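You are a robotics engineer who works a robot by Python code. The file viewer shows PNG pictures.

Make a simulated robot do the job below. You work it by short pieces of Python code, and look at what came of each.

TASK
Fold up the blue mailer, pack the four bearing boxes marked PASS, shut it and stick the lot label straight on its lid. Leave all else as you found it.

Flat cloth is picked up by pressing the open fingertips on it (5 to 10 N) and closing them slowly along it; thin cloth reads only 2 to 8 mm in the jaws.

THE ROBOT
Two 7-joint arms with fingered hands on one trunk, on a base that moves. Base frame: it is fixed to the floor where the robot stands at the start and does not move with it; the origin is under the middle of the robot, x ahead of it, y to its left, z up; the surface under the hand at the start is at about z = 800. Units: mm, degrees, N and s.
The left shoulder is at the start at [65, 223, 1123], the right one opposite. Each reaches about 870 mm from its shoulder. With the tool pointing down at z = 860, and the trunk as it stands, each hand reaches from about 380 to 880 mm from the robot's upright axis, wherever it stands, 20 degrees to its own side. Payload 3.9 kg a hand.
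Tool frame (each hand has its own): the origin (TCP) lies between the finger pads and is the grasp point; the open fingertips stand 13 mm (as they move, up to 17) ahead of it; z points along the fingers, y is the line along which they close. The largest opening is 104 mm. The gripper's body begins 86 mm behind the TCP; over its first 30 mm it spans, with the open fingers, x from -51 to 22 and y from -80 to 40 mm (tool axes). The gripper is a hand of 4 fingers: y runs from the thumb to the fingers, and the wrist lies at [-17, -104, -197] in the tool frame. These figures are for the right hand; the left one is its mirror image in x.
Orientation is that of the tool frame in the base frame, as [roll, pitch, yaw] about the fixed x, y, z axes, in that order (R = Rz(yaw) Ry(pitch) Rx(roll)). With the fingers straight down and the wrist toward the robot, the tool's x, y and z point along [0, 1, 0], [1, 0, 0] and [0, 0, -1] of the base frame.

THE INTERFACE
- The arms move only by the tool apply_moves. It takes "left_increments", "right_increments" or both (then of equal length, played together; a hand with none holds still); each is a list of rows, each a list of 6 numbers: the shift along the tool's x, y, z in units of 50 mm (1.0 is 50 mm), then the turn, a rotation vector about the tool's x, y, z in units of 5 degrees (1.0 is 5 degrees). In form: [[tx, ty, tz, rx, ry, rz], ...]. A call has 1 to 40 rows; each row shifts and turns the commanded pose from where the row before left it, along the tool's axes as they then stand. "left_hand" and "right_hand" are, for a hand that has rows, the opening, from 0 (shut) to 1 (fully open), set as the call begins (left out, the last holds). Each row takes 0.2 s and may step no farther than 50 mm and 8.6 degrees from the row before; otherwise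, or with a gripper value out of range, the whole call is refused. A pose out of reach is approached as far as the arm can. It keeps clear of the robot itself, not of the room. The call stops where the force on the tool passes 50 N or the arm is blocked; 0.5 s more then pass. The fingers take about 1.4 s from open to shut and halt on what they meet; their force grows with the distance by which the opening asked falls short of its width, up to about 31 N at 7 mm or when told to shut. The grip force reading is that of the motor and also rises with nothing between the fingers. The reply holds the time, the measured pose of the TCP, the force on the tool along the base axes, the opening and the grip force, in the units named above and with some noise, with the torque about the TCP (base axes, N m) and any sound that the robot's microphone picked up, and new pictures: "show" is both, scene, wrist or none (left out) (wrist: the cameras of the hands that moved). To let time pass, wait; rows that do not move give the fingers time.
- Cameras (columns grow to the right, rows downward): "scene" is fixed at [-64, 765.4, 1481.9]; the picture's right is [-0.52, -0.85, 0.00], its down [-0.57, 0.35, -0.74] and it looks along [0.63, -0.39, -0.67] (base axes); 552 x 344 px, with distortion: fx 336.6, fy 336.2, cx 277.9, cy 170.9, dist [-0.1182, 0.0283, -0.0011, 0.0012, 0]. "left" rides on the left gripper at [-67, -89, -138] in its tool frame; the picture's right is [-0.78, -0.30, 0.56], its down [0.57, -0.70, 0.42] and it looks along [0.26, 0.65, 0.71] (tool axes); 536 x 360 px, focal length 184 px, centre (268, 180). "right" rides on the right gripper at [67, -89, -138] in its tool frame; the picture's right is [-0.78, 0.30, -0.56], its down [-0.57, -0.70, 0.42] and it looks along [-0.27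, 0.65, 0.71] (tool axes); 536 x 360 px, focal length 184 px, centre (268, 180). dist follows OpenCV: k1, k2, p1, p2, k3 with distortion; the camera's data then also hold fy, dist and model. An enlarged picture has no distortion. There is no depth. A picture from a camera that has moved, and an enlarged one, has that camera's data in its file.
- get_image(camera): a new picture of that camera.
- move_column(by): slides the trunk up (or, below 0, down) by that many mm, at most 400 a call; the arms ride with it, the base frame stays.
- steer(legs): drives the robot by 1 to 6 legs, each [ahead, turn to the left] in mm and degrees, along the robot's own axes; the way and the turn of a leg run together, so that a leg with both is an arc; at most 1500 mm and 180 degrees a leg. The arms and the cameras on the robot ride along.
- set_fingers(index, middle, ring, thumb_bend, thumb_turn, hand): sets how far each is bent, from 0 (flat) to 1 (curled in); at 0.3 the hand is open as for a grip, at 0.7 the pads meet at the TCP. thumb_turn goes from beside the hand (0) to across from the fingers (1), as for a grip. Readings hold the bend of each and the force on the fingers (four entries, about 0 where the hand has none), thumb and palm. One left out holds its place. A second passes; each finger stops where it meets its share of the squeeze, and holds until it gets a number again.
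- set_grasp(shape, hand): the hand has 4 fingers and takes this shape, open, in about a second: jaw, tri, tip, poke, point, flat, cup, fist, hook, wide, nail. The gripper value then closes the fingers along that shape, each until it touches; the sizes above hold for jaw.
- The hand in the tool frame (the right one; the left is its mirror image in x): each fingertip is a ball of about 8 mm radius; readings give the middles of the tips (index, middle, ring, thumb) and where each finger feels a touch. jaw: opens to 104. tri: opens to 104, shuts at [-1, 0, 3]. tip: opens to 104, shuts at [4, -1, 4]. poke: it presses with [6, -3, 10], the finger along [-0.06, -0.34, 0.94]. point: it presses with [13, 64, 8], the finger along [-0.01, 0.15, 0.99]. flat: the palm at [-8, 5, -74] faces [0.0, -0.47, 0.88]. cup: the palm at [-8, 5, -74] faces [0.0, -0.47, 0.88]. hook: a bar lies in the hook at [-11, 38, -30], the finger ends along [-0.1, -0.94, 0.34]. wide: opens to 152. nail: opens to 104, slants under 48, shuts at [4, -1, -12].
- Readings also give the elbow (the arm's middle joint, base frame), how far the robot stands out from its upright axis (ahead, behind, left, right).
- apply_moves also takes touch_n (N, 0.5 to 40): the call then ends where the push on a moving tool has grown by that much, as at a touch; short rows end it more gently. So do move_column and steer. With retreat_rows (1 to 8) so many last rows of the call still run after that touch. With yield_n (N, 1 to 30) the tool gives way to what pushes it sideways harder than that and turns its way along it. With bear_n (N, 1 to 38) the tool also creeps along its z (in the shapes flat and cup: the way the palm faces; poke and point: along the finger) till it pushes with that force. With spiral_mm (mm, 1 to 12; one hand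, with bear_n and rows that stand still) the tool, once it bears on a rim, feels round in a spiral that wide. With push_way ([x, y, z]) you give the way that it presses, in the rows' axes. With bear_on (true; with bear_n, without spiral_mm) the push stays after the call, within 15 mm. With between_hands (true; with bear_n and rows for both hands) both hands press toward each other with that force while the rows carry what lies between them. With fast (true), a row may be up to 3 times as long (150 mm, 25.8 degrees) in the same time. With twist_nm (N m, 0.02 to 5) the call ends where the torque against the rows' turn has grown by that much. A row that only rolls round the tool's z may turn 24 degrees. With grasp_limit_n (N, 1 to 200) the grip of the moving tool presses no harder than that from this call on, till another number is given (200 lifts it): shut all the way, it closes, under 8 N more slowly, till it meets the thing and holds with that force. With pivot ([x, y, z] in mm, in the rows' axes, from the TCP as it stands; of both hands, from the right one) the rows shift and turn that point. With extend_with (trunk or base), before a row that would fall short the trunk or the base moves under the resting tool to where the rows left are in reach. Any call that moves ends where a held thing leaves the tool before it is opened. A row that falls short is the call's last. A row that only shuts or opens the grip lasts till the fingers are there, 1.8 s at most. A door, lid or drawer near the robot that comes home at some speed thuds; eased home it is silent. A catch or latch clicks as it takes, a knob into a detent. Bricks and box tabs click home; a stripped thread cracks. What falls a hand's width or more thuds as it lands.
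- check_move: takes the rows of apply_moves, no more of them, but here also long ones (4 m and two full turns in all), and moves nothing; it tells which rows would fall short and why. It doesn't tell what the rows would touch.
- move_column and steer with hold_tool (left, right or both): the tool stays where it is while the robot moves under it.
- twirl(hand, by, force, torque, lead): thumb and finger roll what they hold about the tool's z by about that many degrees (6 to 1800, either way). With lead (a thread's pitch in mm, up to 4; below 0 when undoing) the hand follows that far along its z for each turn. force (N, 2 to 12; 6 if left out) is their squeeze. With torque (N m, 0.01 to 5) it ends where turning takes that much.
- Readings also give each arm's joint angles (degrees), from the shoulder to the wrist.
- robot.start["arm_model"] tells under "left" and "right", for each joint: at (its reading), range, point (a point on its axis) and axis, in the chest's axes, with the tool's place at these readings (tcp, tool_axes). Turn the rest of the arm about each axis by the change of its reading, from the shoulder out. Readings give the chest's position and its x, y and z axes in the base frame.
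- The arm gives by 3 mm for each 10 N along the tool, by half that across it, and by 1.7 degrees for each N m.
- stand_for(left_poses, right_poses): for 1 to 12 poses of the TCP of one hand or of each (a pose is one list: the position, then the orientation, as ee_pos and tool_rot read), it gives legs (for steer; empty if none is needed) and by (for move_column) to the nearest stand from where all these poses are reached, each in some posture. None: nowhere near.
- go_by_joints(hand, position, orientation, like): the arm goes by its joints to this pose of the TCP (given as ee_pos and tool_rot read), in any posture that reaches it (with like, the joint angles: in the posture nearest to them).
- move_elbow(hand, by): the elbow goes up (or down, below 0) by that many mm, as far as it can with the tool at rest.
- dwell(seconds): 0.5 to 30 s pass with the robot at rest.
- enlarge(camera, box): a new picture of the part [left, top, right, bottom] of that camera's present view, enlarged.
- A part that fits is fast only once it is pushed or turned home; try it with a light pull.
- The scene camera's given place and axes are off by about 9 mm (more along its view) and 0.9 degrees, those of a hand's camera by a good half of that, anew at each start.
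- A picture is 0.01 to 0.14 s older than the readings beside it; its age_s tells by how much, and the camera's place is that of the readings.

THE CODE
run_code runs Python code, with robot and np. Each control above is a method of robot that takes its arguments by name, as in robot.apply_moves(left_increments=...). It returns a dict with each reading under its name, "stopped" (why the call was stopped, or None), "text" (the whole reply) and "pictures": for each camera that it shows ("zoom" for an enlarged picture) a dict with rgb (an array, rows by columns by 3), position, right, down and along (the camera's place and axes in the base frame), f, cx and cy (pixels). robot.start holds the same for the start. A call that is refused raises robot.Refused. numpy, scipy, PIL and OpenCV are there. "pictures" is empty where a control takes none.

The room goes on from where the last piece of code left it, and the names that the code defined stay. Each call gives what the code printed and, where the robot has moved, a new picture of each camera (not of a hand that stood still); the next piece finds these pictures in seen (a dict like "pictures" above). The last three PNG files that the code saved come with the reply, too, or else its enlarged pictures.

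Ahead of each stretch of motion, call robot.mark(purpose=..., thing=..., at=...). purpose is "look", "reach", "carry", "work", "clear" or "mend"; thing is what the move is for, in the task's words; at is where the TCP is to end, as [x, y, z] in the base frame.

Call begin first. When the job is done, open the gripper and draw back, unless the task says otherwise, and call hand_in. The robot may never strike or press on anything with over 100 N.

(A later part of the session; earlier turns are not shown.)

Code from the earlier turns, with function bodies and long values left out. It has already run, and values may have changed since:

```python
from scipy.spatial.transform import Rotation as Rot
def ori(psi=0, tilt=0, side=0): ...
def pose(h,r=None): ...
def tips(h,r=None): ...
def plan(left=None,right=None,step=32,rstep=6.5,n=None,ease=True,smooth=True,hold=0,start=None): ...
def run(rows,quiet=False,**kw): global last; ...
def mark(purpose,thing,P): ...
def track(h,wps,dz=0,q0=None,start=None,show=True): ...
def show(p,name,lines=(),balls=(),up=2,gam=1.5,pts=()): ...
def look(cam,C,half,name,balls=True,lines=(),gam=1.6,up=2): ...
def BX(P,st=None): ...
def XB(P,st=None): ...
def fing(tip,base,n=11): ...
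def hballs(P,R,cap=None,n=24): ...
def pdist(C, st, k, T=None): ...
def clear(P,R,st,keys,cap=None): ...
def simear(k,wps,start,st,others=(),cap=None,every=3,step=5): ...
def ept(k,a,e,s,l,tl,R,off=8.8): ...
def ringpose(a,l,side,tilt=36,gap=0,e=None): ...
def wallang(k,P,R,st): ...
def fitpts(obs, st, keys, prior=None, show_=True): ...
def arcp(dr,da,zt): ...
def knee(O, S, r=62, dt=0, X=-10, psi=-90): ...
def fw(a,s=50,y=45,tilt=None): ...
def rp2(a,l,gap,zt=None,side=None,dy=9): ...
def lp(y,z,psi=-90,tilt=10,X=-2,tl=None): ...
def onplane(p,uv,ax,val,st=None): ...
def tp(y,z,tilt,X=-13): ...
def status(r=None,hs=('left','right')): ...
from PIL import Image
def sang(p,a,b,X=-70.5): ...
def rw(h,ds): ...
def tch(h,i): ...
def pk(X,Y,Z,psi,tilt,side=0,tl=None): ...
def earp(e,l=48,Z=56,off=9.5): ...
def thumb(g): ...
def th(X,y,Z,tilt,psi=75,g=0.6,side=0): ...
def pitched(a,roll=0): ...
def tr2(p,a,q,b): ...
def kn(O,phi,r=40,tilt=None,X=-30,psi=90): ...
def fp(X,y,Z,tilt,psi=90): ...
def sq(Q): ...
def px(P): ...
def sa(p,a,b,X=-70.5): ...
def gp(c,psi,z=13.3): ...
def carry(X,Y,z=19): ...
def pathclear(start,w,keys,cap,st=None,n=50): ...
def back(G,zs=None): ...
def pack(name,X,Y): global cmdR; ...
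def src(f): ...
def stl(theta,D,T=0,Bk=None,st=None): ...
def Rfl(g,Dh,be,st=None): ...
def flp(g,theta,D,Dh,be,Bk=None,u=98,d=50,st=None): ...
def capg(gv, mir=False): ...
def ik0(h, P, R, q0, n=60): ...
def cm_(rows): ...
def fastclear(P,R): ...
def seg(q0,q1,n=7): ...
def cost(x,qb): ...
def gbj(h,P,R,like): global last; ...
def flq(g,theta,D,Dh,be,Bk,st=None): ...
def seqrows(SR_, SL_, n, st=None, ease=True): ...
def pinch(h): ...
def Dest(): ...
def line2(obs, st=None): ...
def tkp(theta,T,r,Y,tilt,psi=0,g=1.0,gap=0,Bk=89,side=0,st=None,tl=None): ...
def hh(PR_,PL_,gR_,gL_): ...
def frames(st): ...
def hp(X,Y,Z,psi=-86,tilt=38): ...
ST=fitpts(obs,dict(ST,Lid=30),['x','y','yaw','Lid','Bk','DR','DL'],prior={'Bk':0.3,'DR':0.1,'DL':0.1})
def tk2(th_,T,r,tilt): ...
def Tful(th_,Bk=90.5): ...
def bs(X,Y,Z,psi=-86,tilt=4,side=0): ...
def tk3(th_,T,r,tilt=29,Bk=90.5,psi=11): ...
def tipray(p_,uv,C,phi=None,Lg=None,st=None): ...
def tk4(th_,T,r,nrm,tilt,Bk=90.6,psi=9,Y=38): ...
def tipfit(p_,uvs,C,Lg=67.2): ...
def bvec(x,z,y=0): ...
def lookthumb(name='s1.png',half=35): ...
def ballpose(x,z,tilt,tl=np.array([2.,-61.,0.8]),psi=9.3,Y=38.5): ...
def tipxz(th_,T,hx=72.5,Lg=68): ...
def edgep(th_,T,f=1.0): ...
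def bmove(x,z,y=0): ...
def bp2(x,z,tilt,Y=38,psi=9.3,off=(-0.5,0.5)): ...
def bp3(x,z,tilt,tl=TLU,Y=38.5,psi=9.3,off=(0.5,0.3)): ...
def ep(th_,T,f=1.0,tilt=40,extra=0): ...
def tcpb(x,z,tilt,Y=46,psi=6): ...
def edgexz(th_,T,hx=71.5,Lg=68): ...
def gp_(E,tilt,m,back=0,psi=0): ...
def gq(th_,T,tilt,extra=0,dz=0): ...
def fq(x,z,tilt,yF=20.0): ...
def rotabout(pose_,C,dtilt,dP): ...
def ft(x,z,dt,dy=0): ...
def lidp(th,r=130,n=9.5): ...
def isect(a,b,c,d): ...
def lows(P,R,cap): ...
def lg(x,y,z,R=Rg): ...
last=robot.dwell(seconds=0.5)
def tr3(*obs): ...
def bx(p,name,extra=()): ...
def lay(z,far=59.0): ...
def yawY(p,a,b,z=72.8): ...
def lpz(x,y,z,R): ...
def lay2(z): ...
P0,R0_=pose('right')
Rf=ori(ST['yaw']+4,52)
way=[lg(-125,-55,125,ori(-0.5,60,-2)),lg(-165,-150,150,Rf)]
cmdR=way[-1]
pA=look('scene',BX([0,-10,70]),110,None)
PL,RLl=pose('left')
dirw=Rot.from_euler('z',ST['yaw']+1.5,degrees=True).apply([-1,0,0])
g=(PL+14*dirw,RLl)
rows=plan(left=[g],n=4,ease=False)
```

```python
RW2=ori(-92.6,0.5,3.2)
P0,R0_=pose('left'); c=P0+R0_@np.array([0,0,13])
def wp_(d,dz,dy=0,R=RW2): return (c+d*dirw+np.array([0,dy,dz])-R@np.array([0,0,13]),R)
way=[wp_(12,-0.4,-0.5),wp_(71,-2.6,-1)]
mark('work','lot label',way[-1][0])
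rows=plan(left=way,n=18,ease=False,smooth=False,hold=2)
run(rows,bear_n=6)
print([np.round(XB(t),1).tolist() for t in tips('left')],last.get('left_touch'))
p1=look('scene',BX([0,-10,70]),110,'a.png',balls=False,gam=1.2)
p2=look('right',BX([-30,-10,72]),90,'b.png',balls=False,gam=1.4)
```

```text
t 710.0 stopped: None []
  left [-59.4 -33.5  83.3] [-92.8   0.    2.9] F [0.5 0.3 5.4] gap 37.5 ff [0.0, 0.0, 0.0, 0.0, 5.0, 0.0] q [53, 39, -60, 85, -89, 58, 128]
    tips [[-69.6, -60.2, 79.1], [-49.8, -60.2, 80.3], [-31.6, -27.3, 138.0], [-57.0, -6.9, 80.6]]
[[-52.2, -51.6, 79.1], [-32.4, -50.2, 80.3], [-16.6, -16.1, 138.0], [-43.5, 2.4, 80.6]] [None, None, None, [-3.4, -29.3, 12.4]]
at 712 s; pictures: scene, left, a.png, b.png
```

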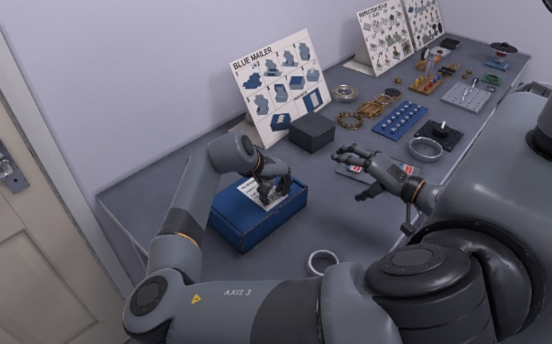

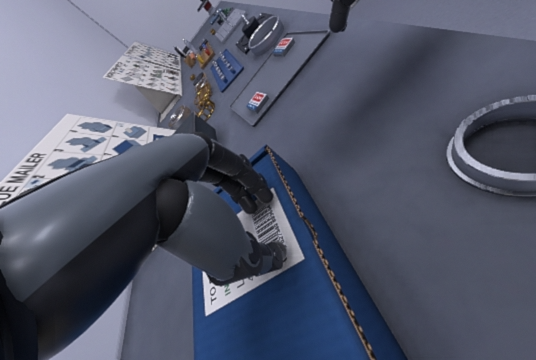

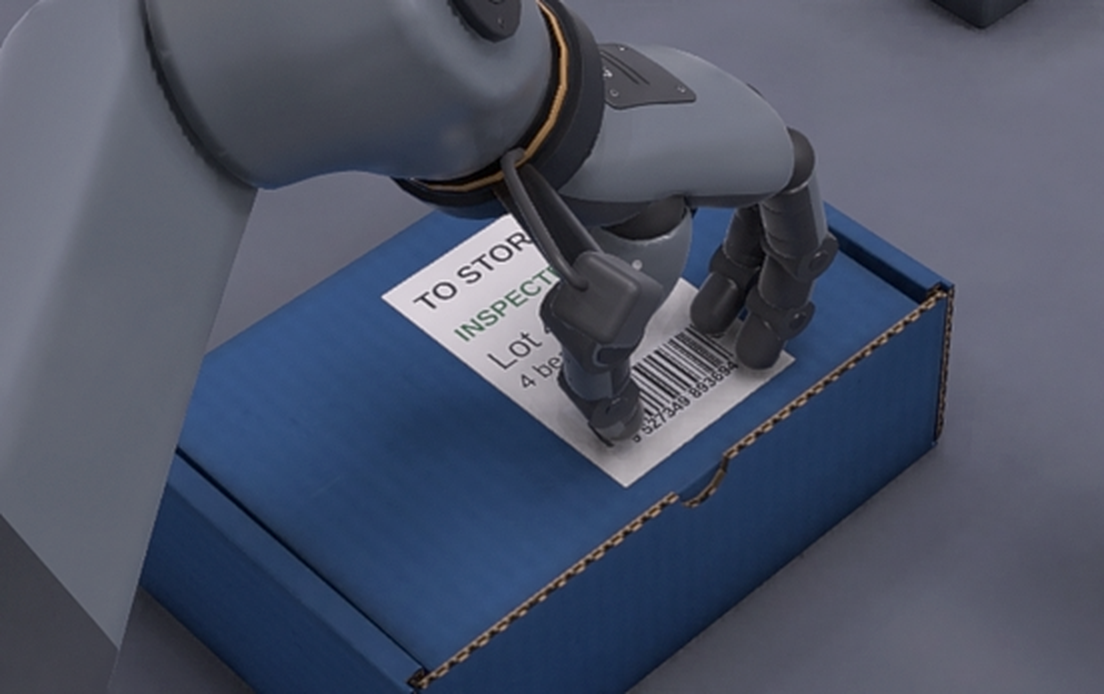

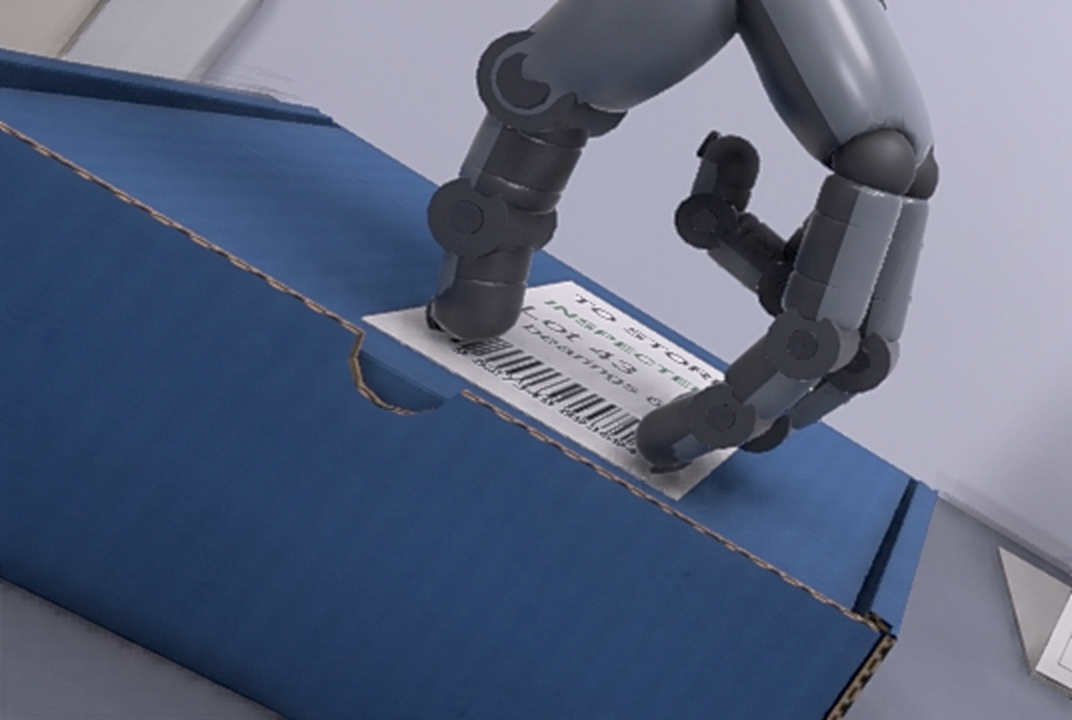

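```python
RW3=ori(-92.6,-2.8,2.2)
P0,R0_=pose('left'); c=P0+R0_@np.array([0,0,13])
lat=Rot.from_euler('z',ST['yaw']+1.5,degrees=True).apply([0,1,0])
def wq(d,dy,dz): return (c+d*dirw+dy*lat+np.array([0,0,dz])-RW3@np.array([0,0,13]),RW3)
way=[wq(-3,1,0.7),wq(-25,6,1.6),wq(-50,22,2.6),wq(-84,27,4.0)]
mark('work','lot label',way[-1][0])
rows=plan(left=way,n=20,ease=False,hold=1)
rows['left_increments']=rows['left_increments']
run(rows,bear_n=6)
print([np.round(XB(t),1).tolist() for t in tips('left')],last.get('left_touch'))
p1=look('scene',BX([0,-10,70]),110,'a.png',balls=False,gam=1.2)
```

```text
t 716.9 stopped: None []
  left [ 25.2 -10.7  89.6] [-92.6  -2.3   2.2] F [-1.9 -0.   6.4] gap 35.0 ff [3.1, 3.0, 0.0, 0.0, 0.1, 0.1] q [59, 32, -58, 63, -83, 64, 116]
    tips [[15.9, -35.3, 83.7], [34.9, -37.3, 85.4], [53.5, -6.7, 144.2], [26.6, 16.5, 87.6]]
[[31.3, -20.6, 83.7], [50.4, -21.1, 85.4], [66.7, 10.7, 144.2], [38.2, 31.9, 87.6]] [[-13.5, 25.9, 12.7], [8.0, 24.6, 12.6], None, None]
at 718 s; pictures: scene, left, a.png
```

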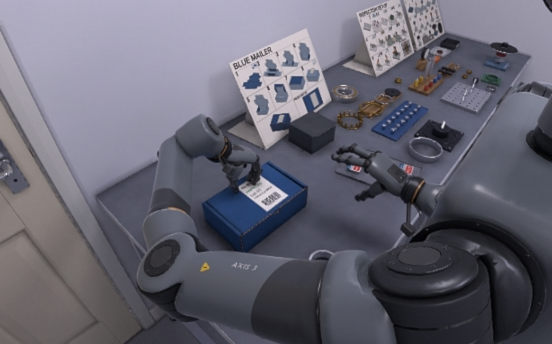

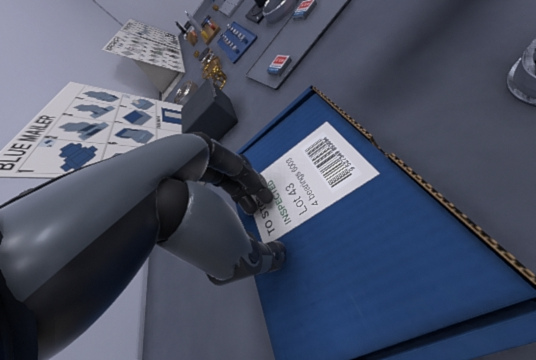

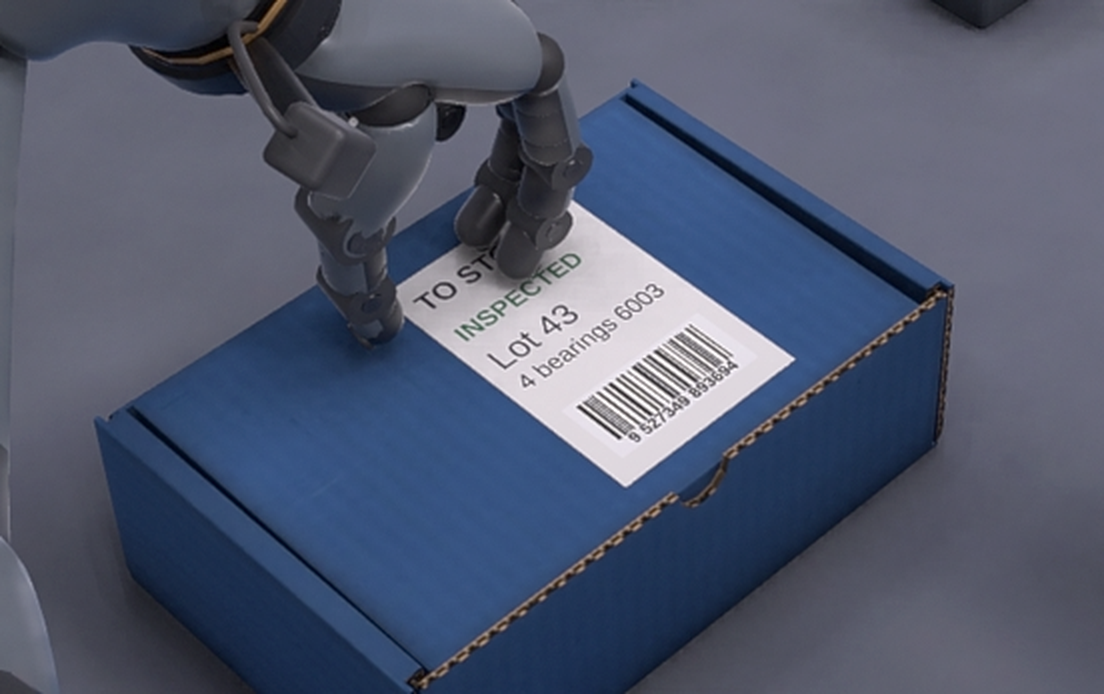

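```python
P0,R0_=pose('left')
Rf=ori(-80,8,0)
way=[(P0+[0,3,30],R0_),lpz(20,80,165,ori(-86,4,0)),lpz(-10,190,190,Rf)]
mark('clear','lot label',way[-1][0])
rows=plan(left=way,step=30)
print(cm_(rows)); track('left',way)
r1={'left_increments':rows['left_increments']}
run(r1,left_hand=1.0); cmdL=way[-1]
p1=look('scene',BX([0,0,50]),130,'a.png',balls=False,gam=1.2)
p3=look('left',BX([0,0,60]),130,'c.png',balls=False,gam=1.2)
p2=look('right',BX([-20,0,50]),130,'b.png',balls=False,gam=1.4)
```

```text
every row is in reach
left end q [50, 72, -55, 88, -54, 60, 111] worst margin 50 err 0.0 elbow [-320.  469.  382.]
t 720.6 stopped: None []
  left [ -9.  177.9 189.3] [-80.1   7.8   0.2] F [-0.  -0.4  1. ] gap 96.8 ff [0.0, 0.0, 0.0, 0.0, 0.1, 0.1] q [41, 65, -40, 87, -66, 67, 115]
    tips [[-10.1, 118.4, 194.7], [12.2, 120.7, 192.8], [18.1, 197.5, 241.2], [-19.7, 236.7, 180.6]]
at 724 s; pictures: scene, left, a.png, c.png, b.png
```

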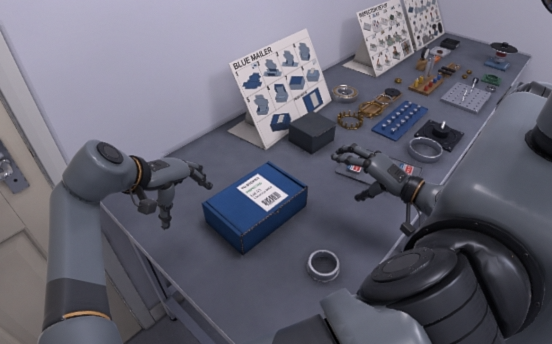

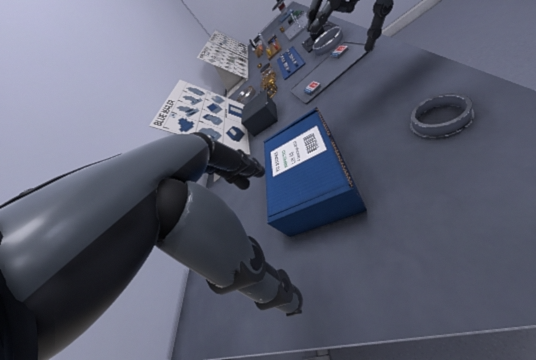

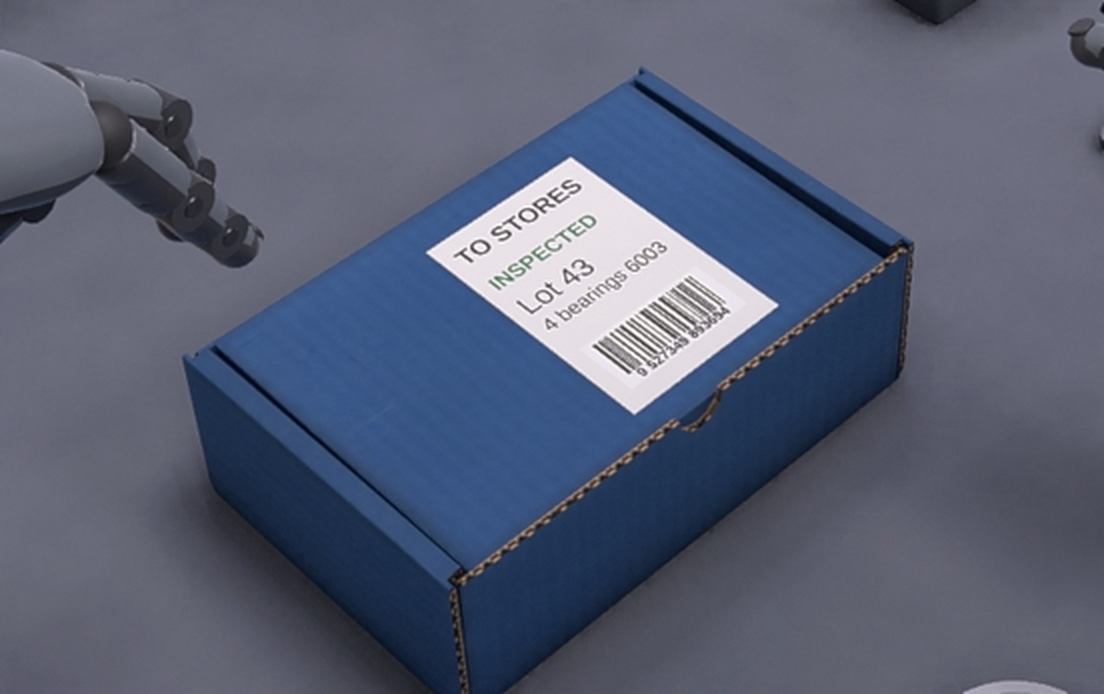

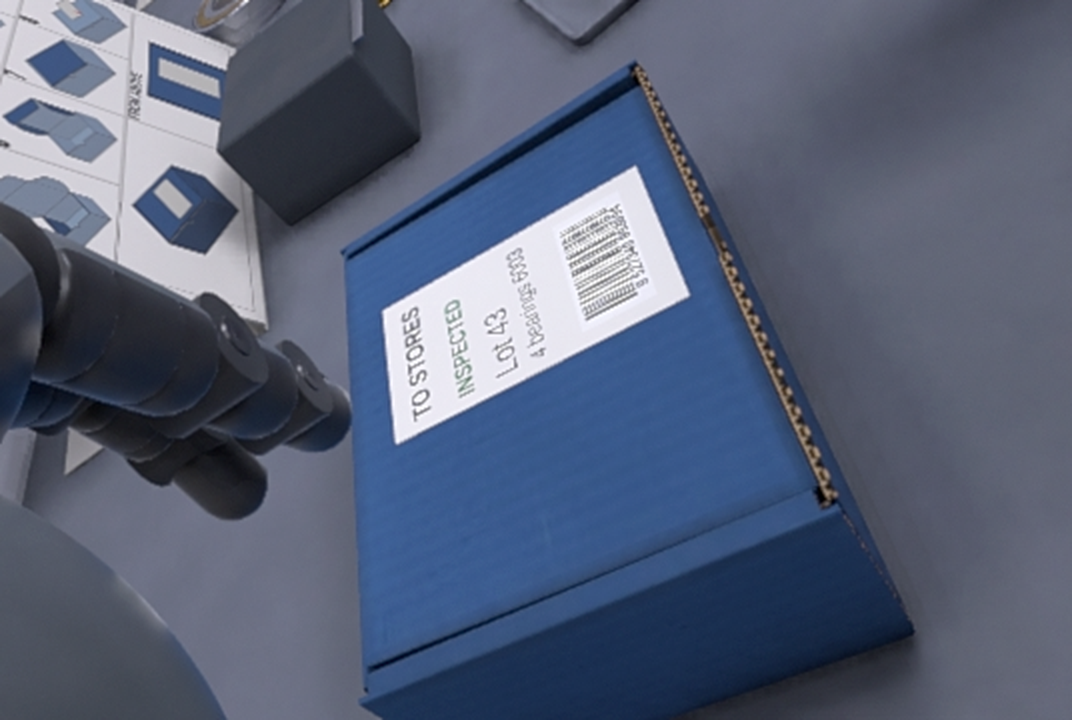

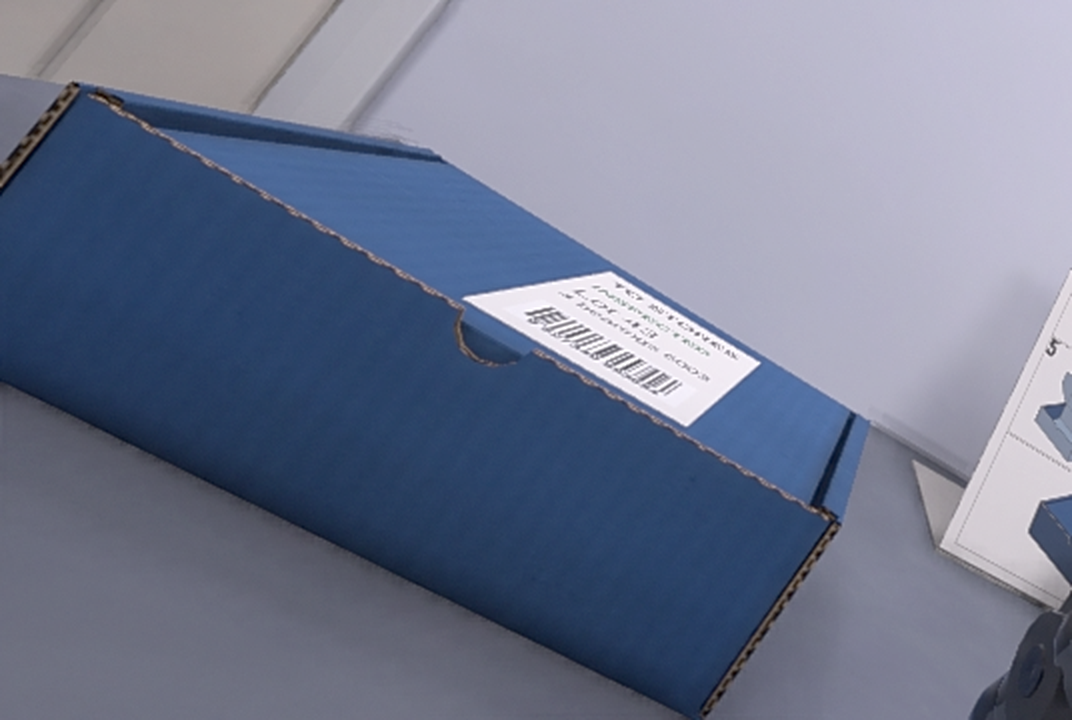

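```python
L_=[tr3((p1,a),(p3,b),(p2,c)) for a,b,c in [((427,251),(396,444),(611,271)),((571,157),(382,309),(762,361)),((778,306),(637,166),(686,426)),((634,414),(690,295),(462,298))]]
B_=[tr3((p1,a),(p3,b)) for a,b in [((183,356),(359,703)),((643,68),(342,251)),((913,245),(635,62)),((453,590),(837,506))]]
L_=np.array(L_);B_=np.array(B_)
def yaw4(c):
    ys=[c[0]-c[1],c[3]-c[2]]; xs=[c[0]-c[3],c[1]-c[2]]
    return np.round([np.degrees(np.arctan2(-d[0],d[1])) for d in ys]+[np.degrees(np.arctan2(d[1],d[0])) for d in xs],2)
print('label yaw',yaw4(L_),'box yaw',yaw4(B_),'offset',np.round(L_.mean(0)-B_.mean(0),1),'slope',np.degrees(np.arctan2(L_[:2,2].mean()-L_[2:,2].mean(),114)))
a=np.asarray(robot.start['pictures']['scene']['rgb']); b=np.asarray(robot.get_image(camera='scene')['pictures']['scene']['rgb'])
im=Image.fromarray(np.concatenate([a,b],0)).resize((1104,1376),Image.LANCZOS); im.save('a.png')
pq=look('scene',np.array([-100,-520,10.]),300,'b.png',balls=False,gam=1.3)
```

```text
[53.6 19.3 73.5] [1.3 1.1 0.4]
[ 55.8 -56.8  74. ] [1.  1.1 0.8]
[-57.5 -60.5  69.3] [0.8 1.  0.5]
[-59.7  15.4  69.3] [0.8 0.6 0.4]
[ 79.2 113.1  65.6] [0.8 0.8]
[  81.4 -121.5   67.1] [0.4 0.4]
[ -70.1 -123.8   67.8] [0.3 0.3]
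[-75.2 110.7  68.9] [0.4 0.4]
label yaw [1.7  1.65 1.96 1.88] box yaw [0.54 1.26 0.9  0.85] offset [ -5.8 -15.3   4.2] slope 2.2633014037943164
at 727 s; pictures: a.png, b.png
```

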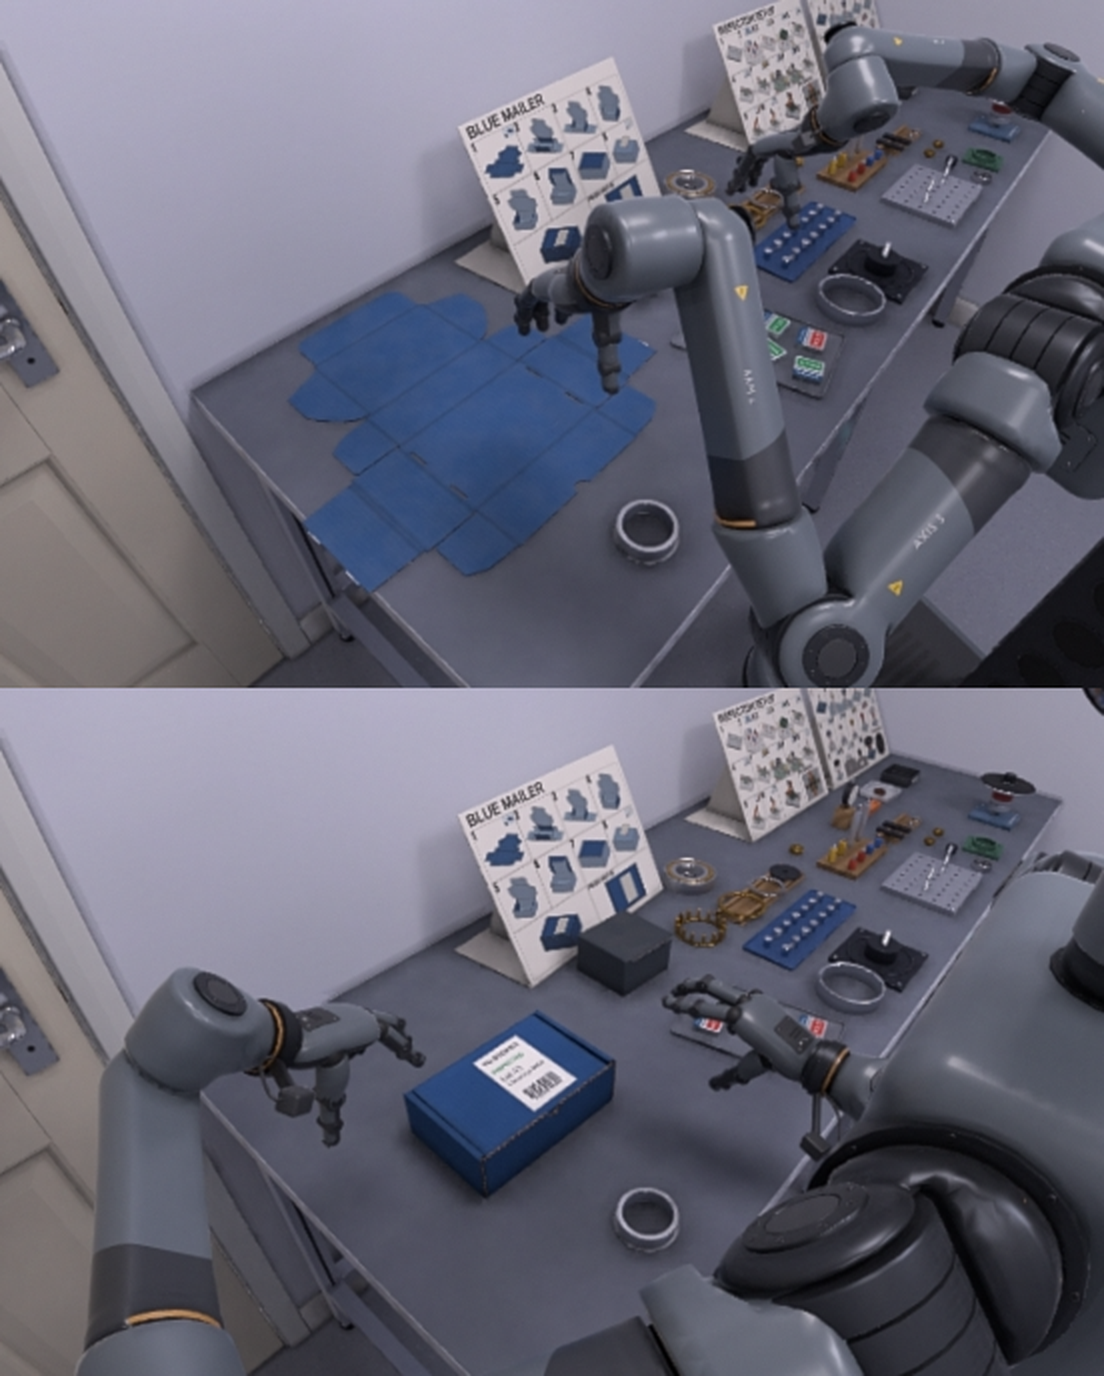

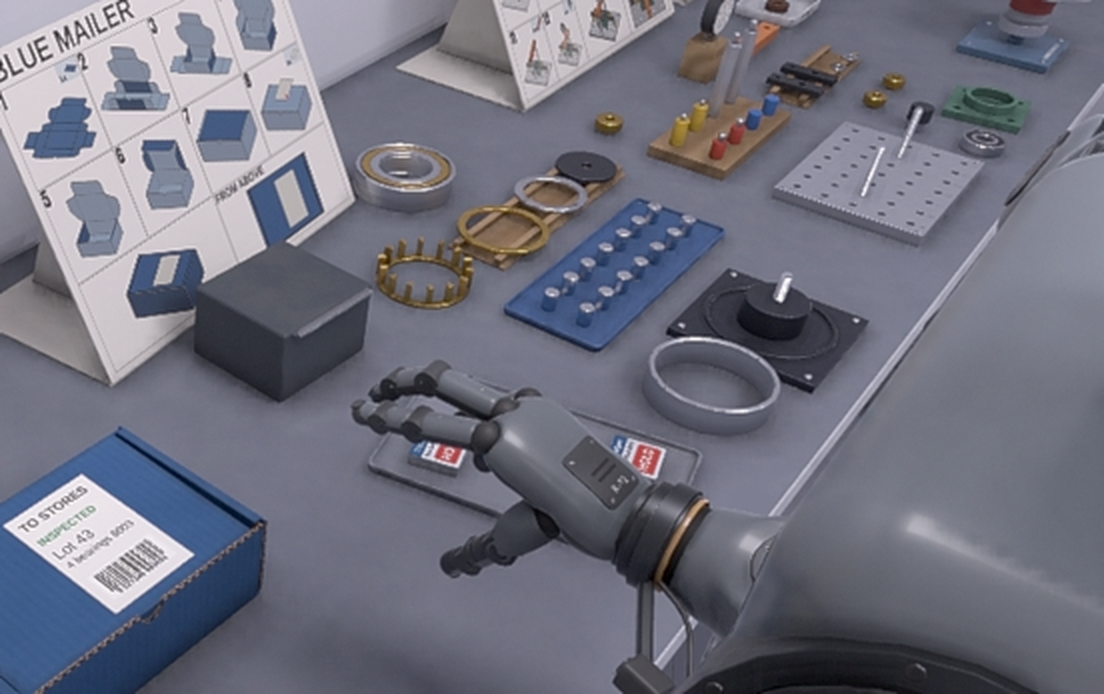

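Request:
hand_in()

```text
Handed in.
```

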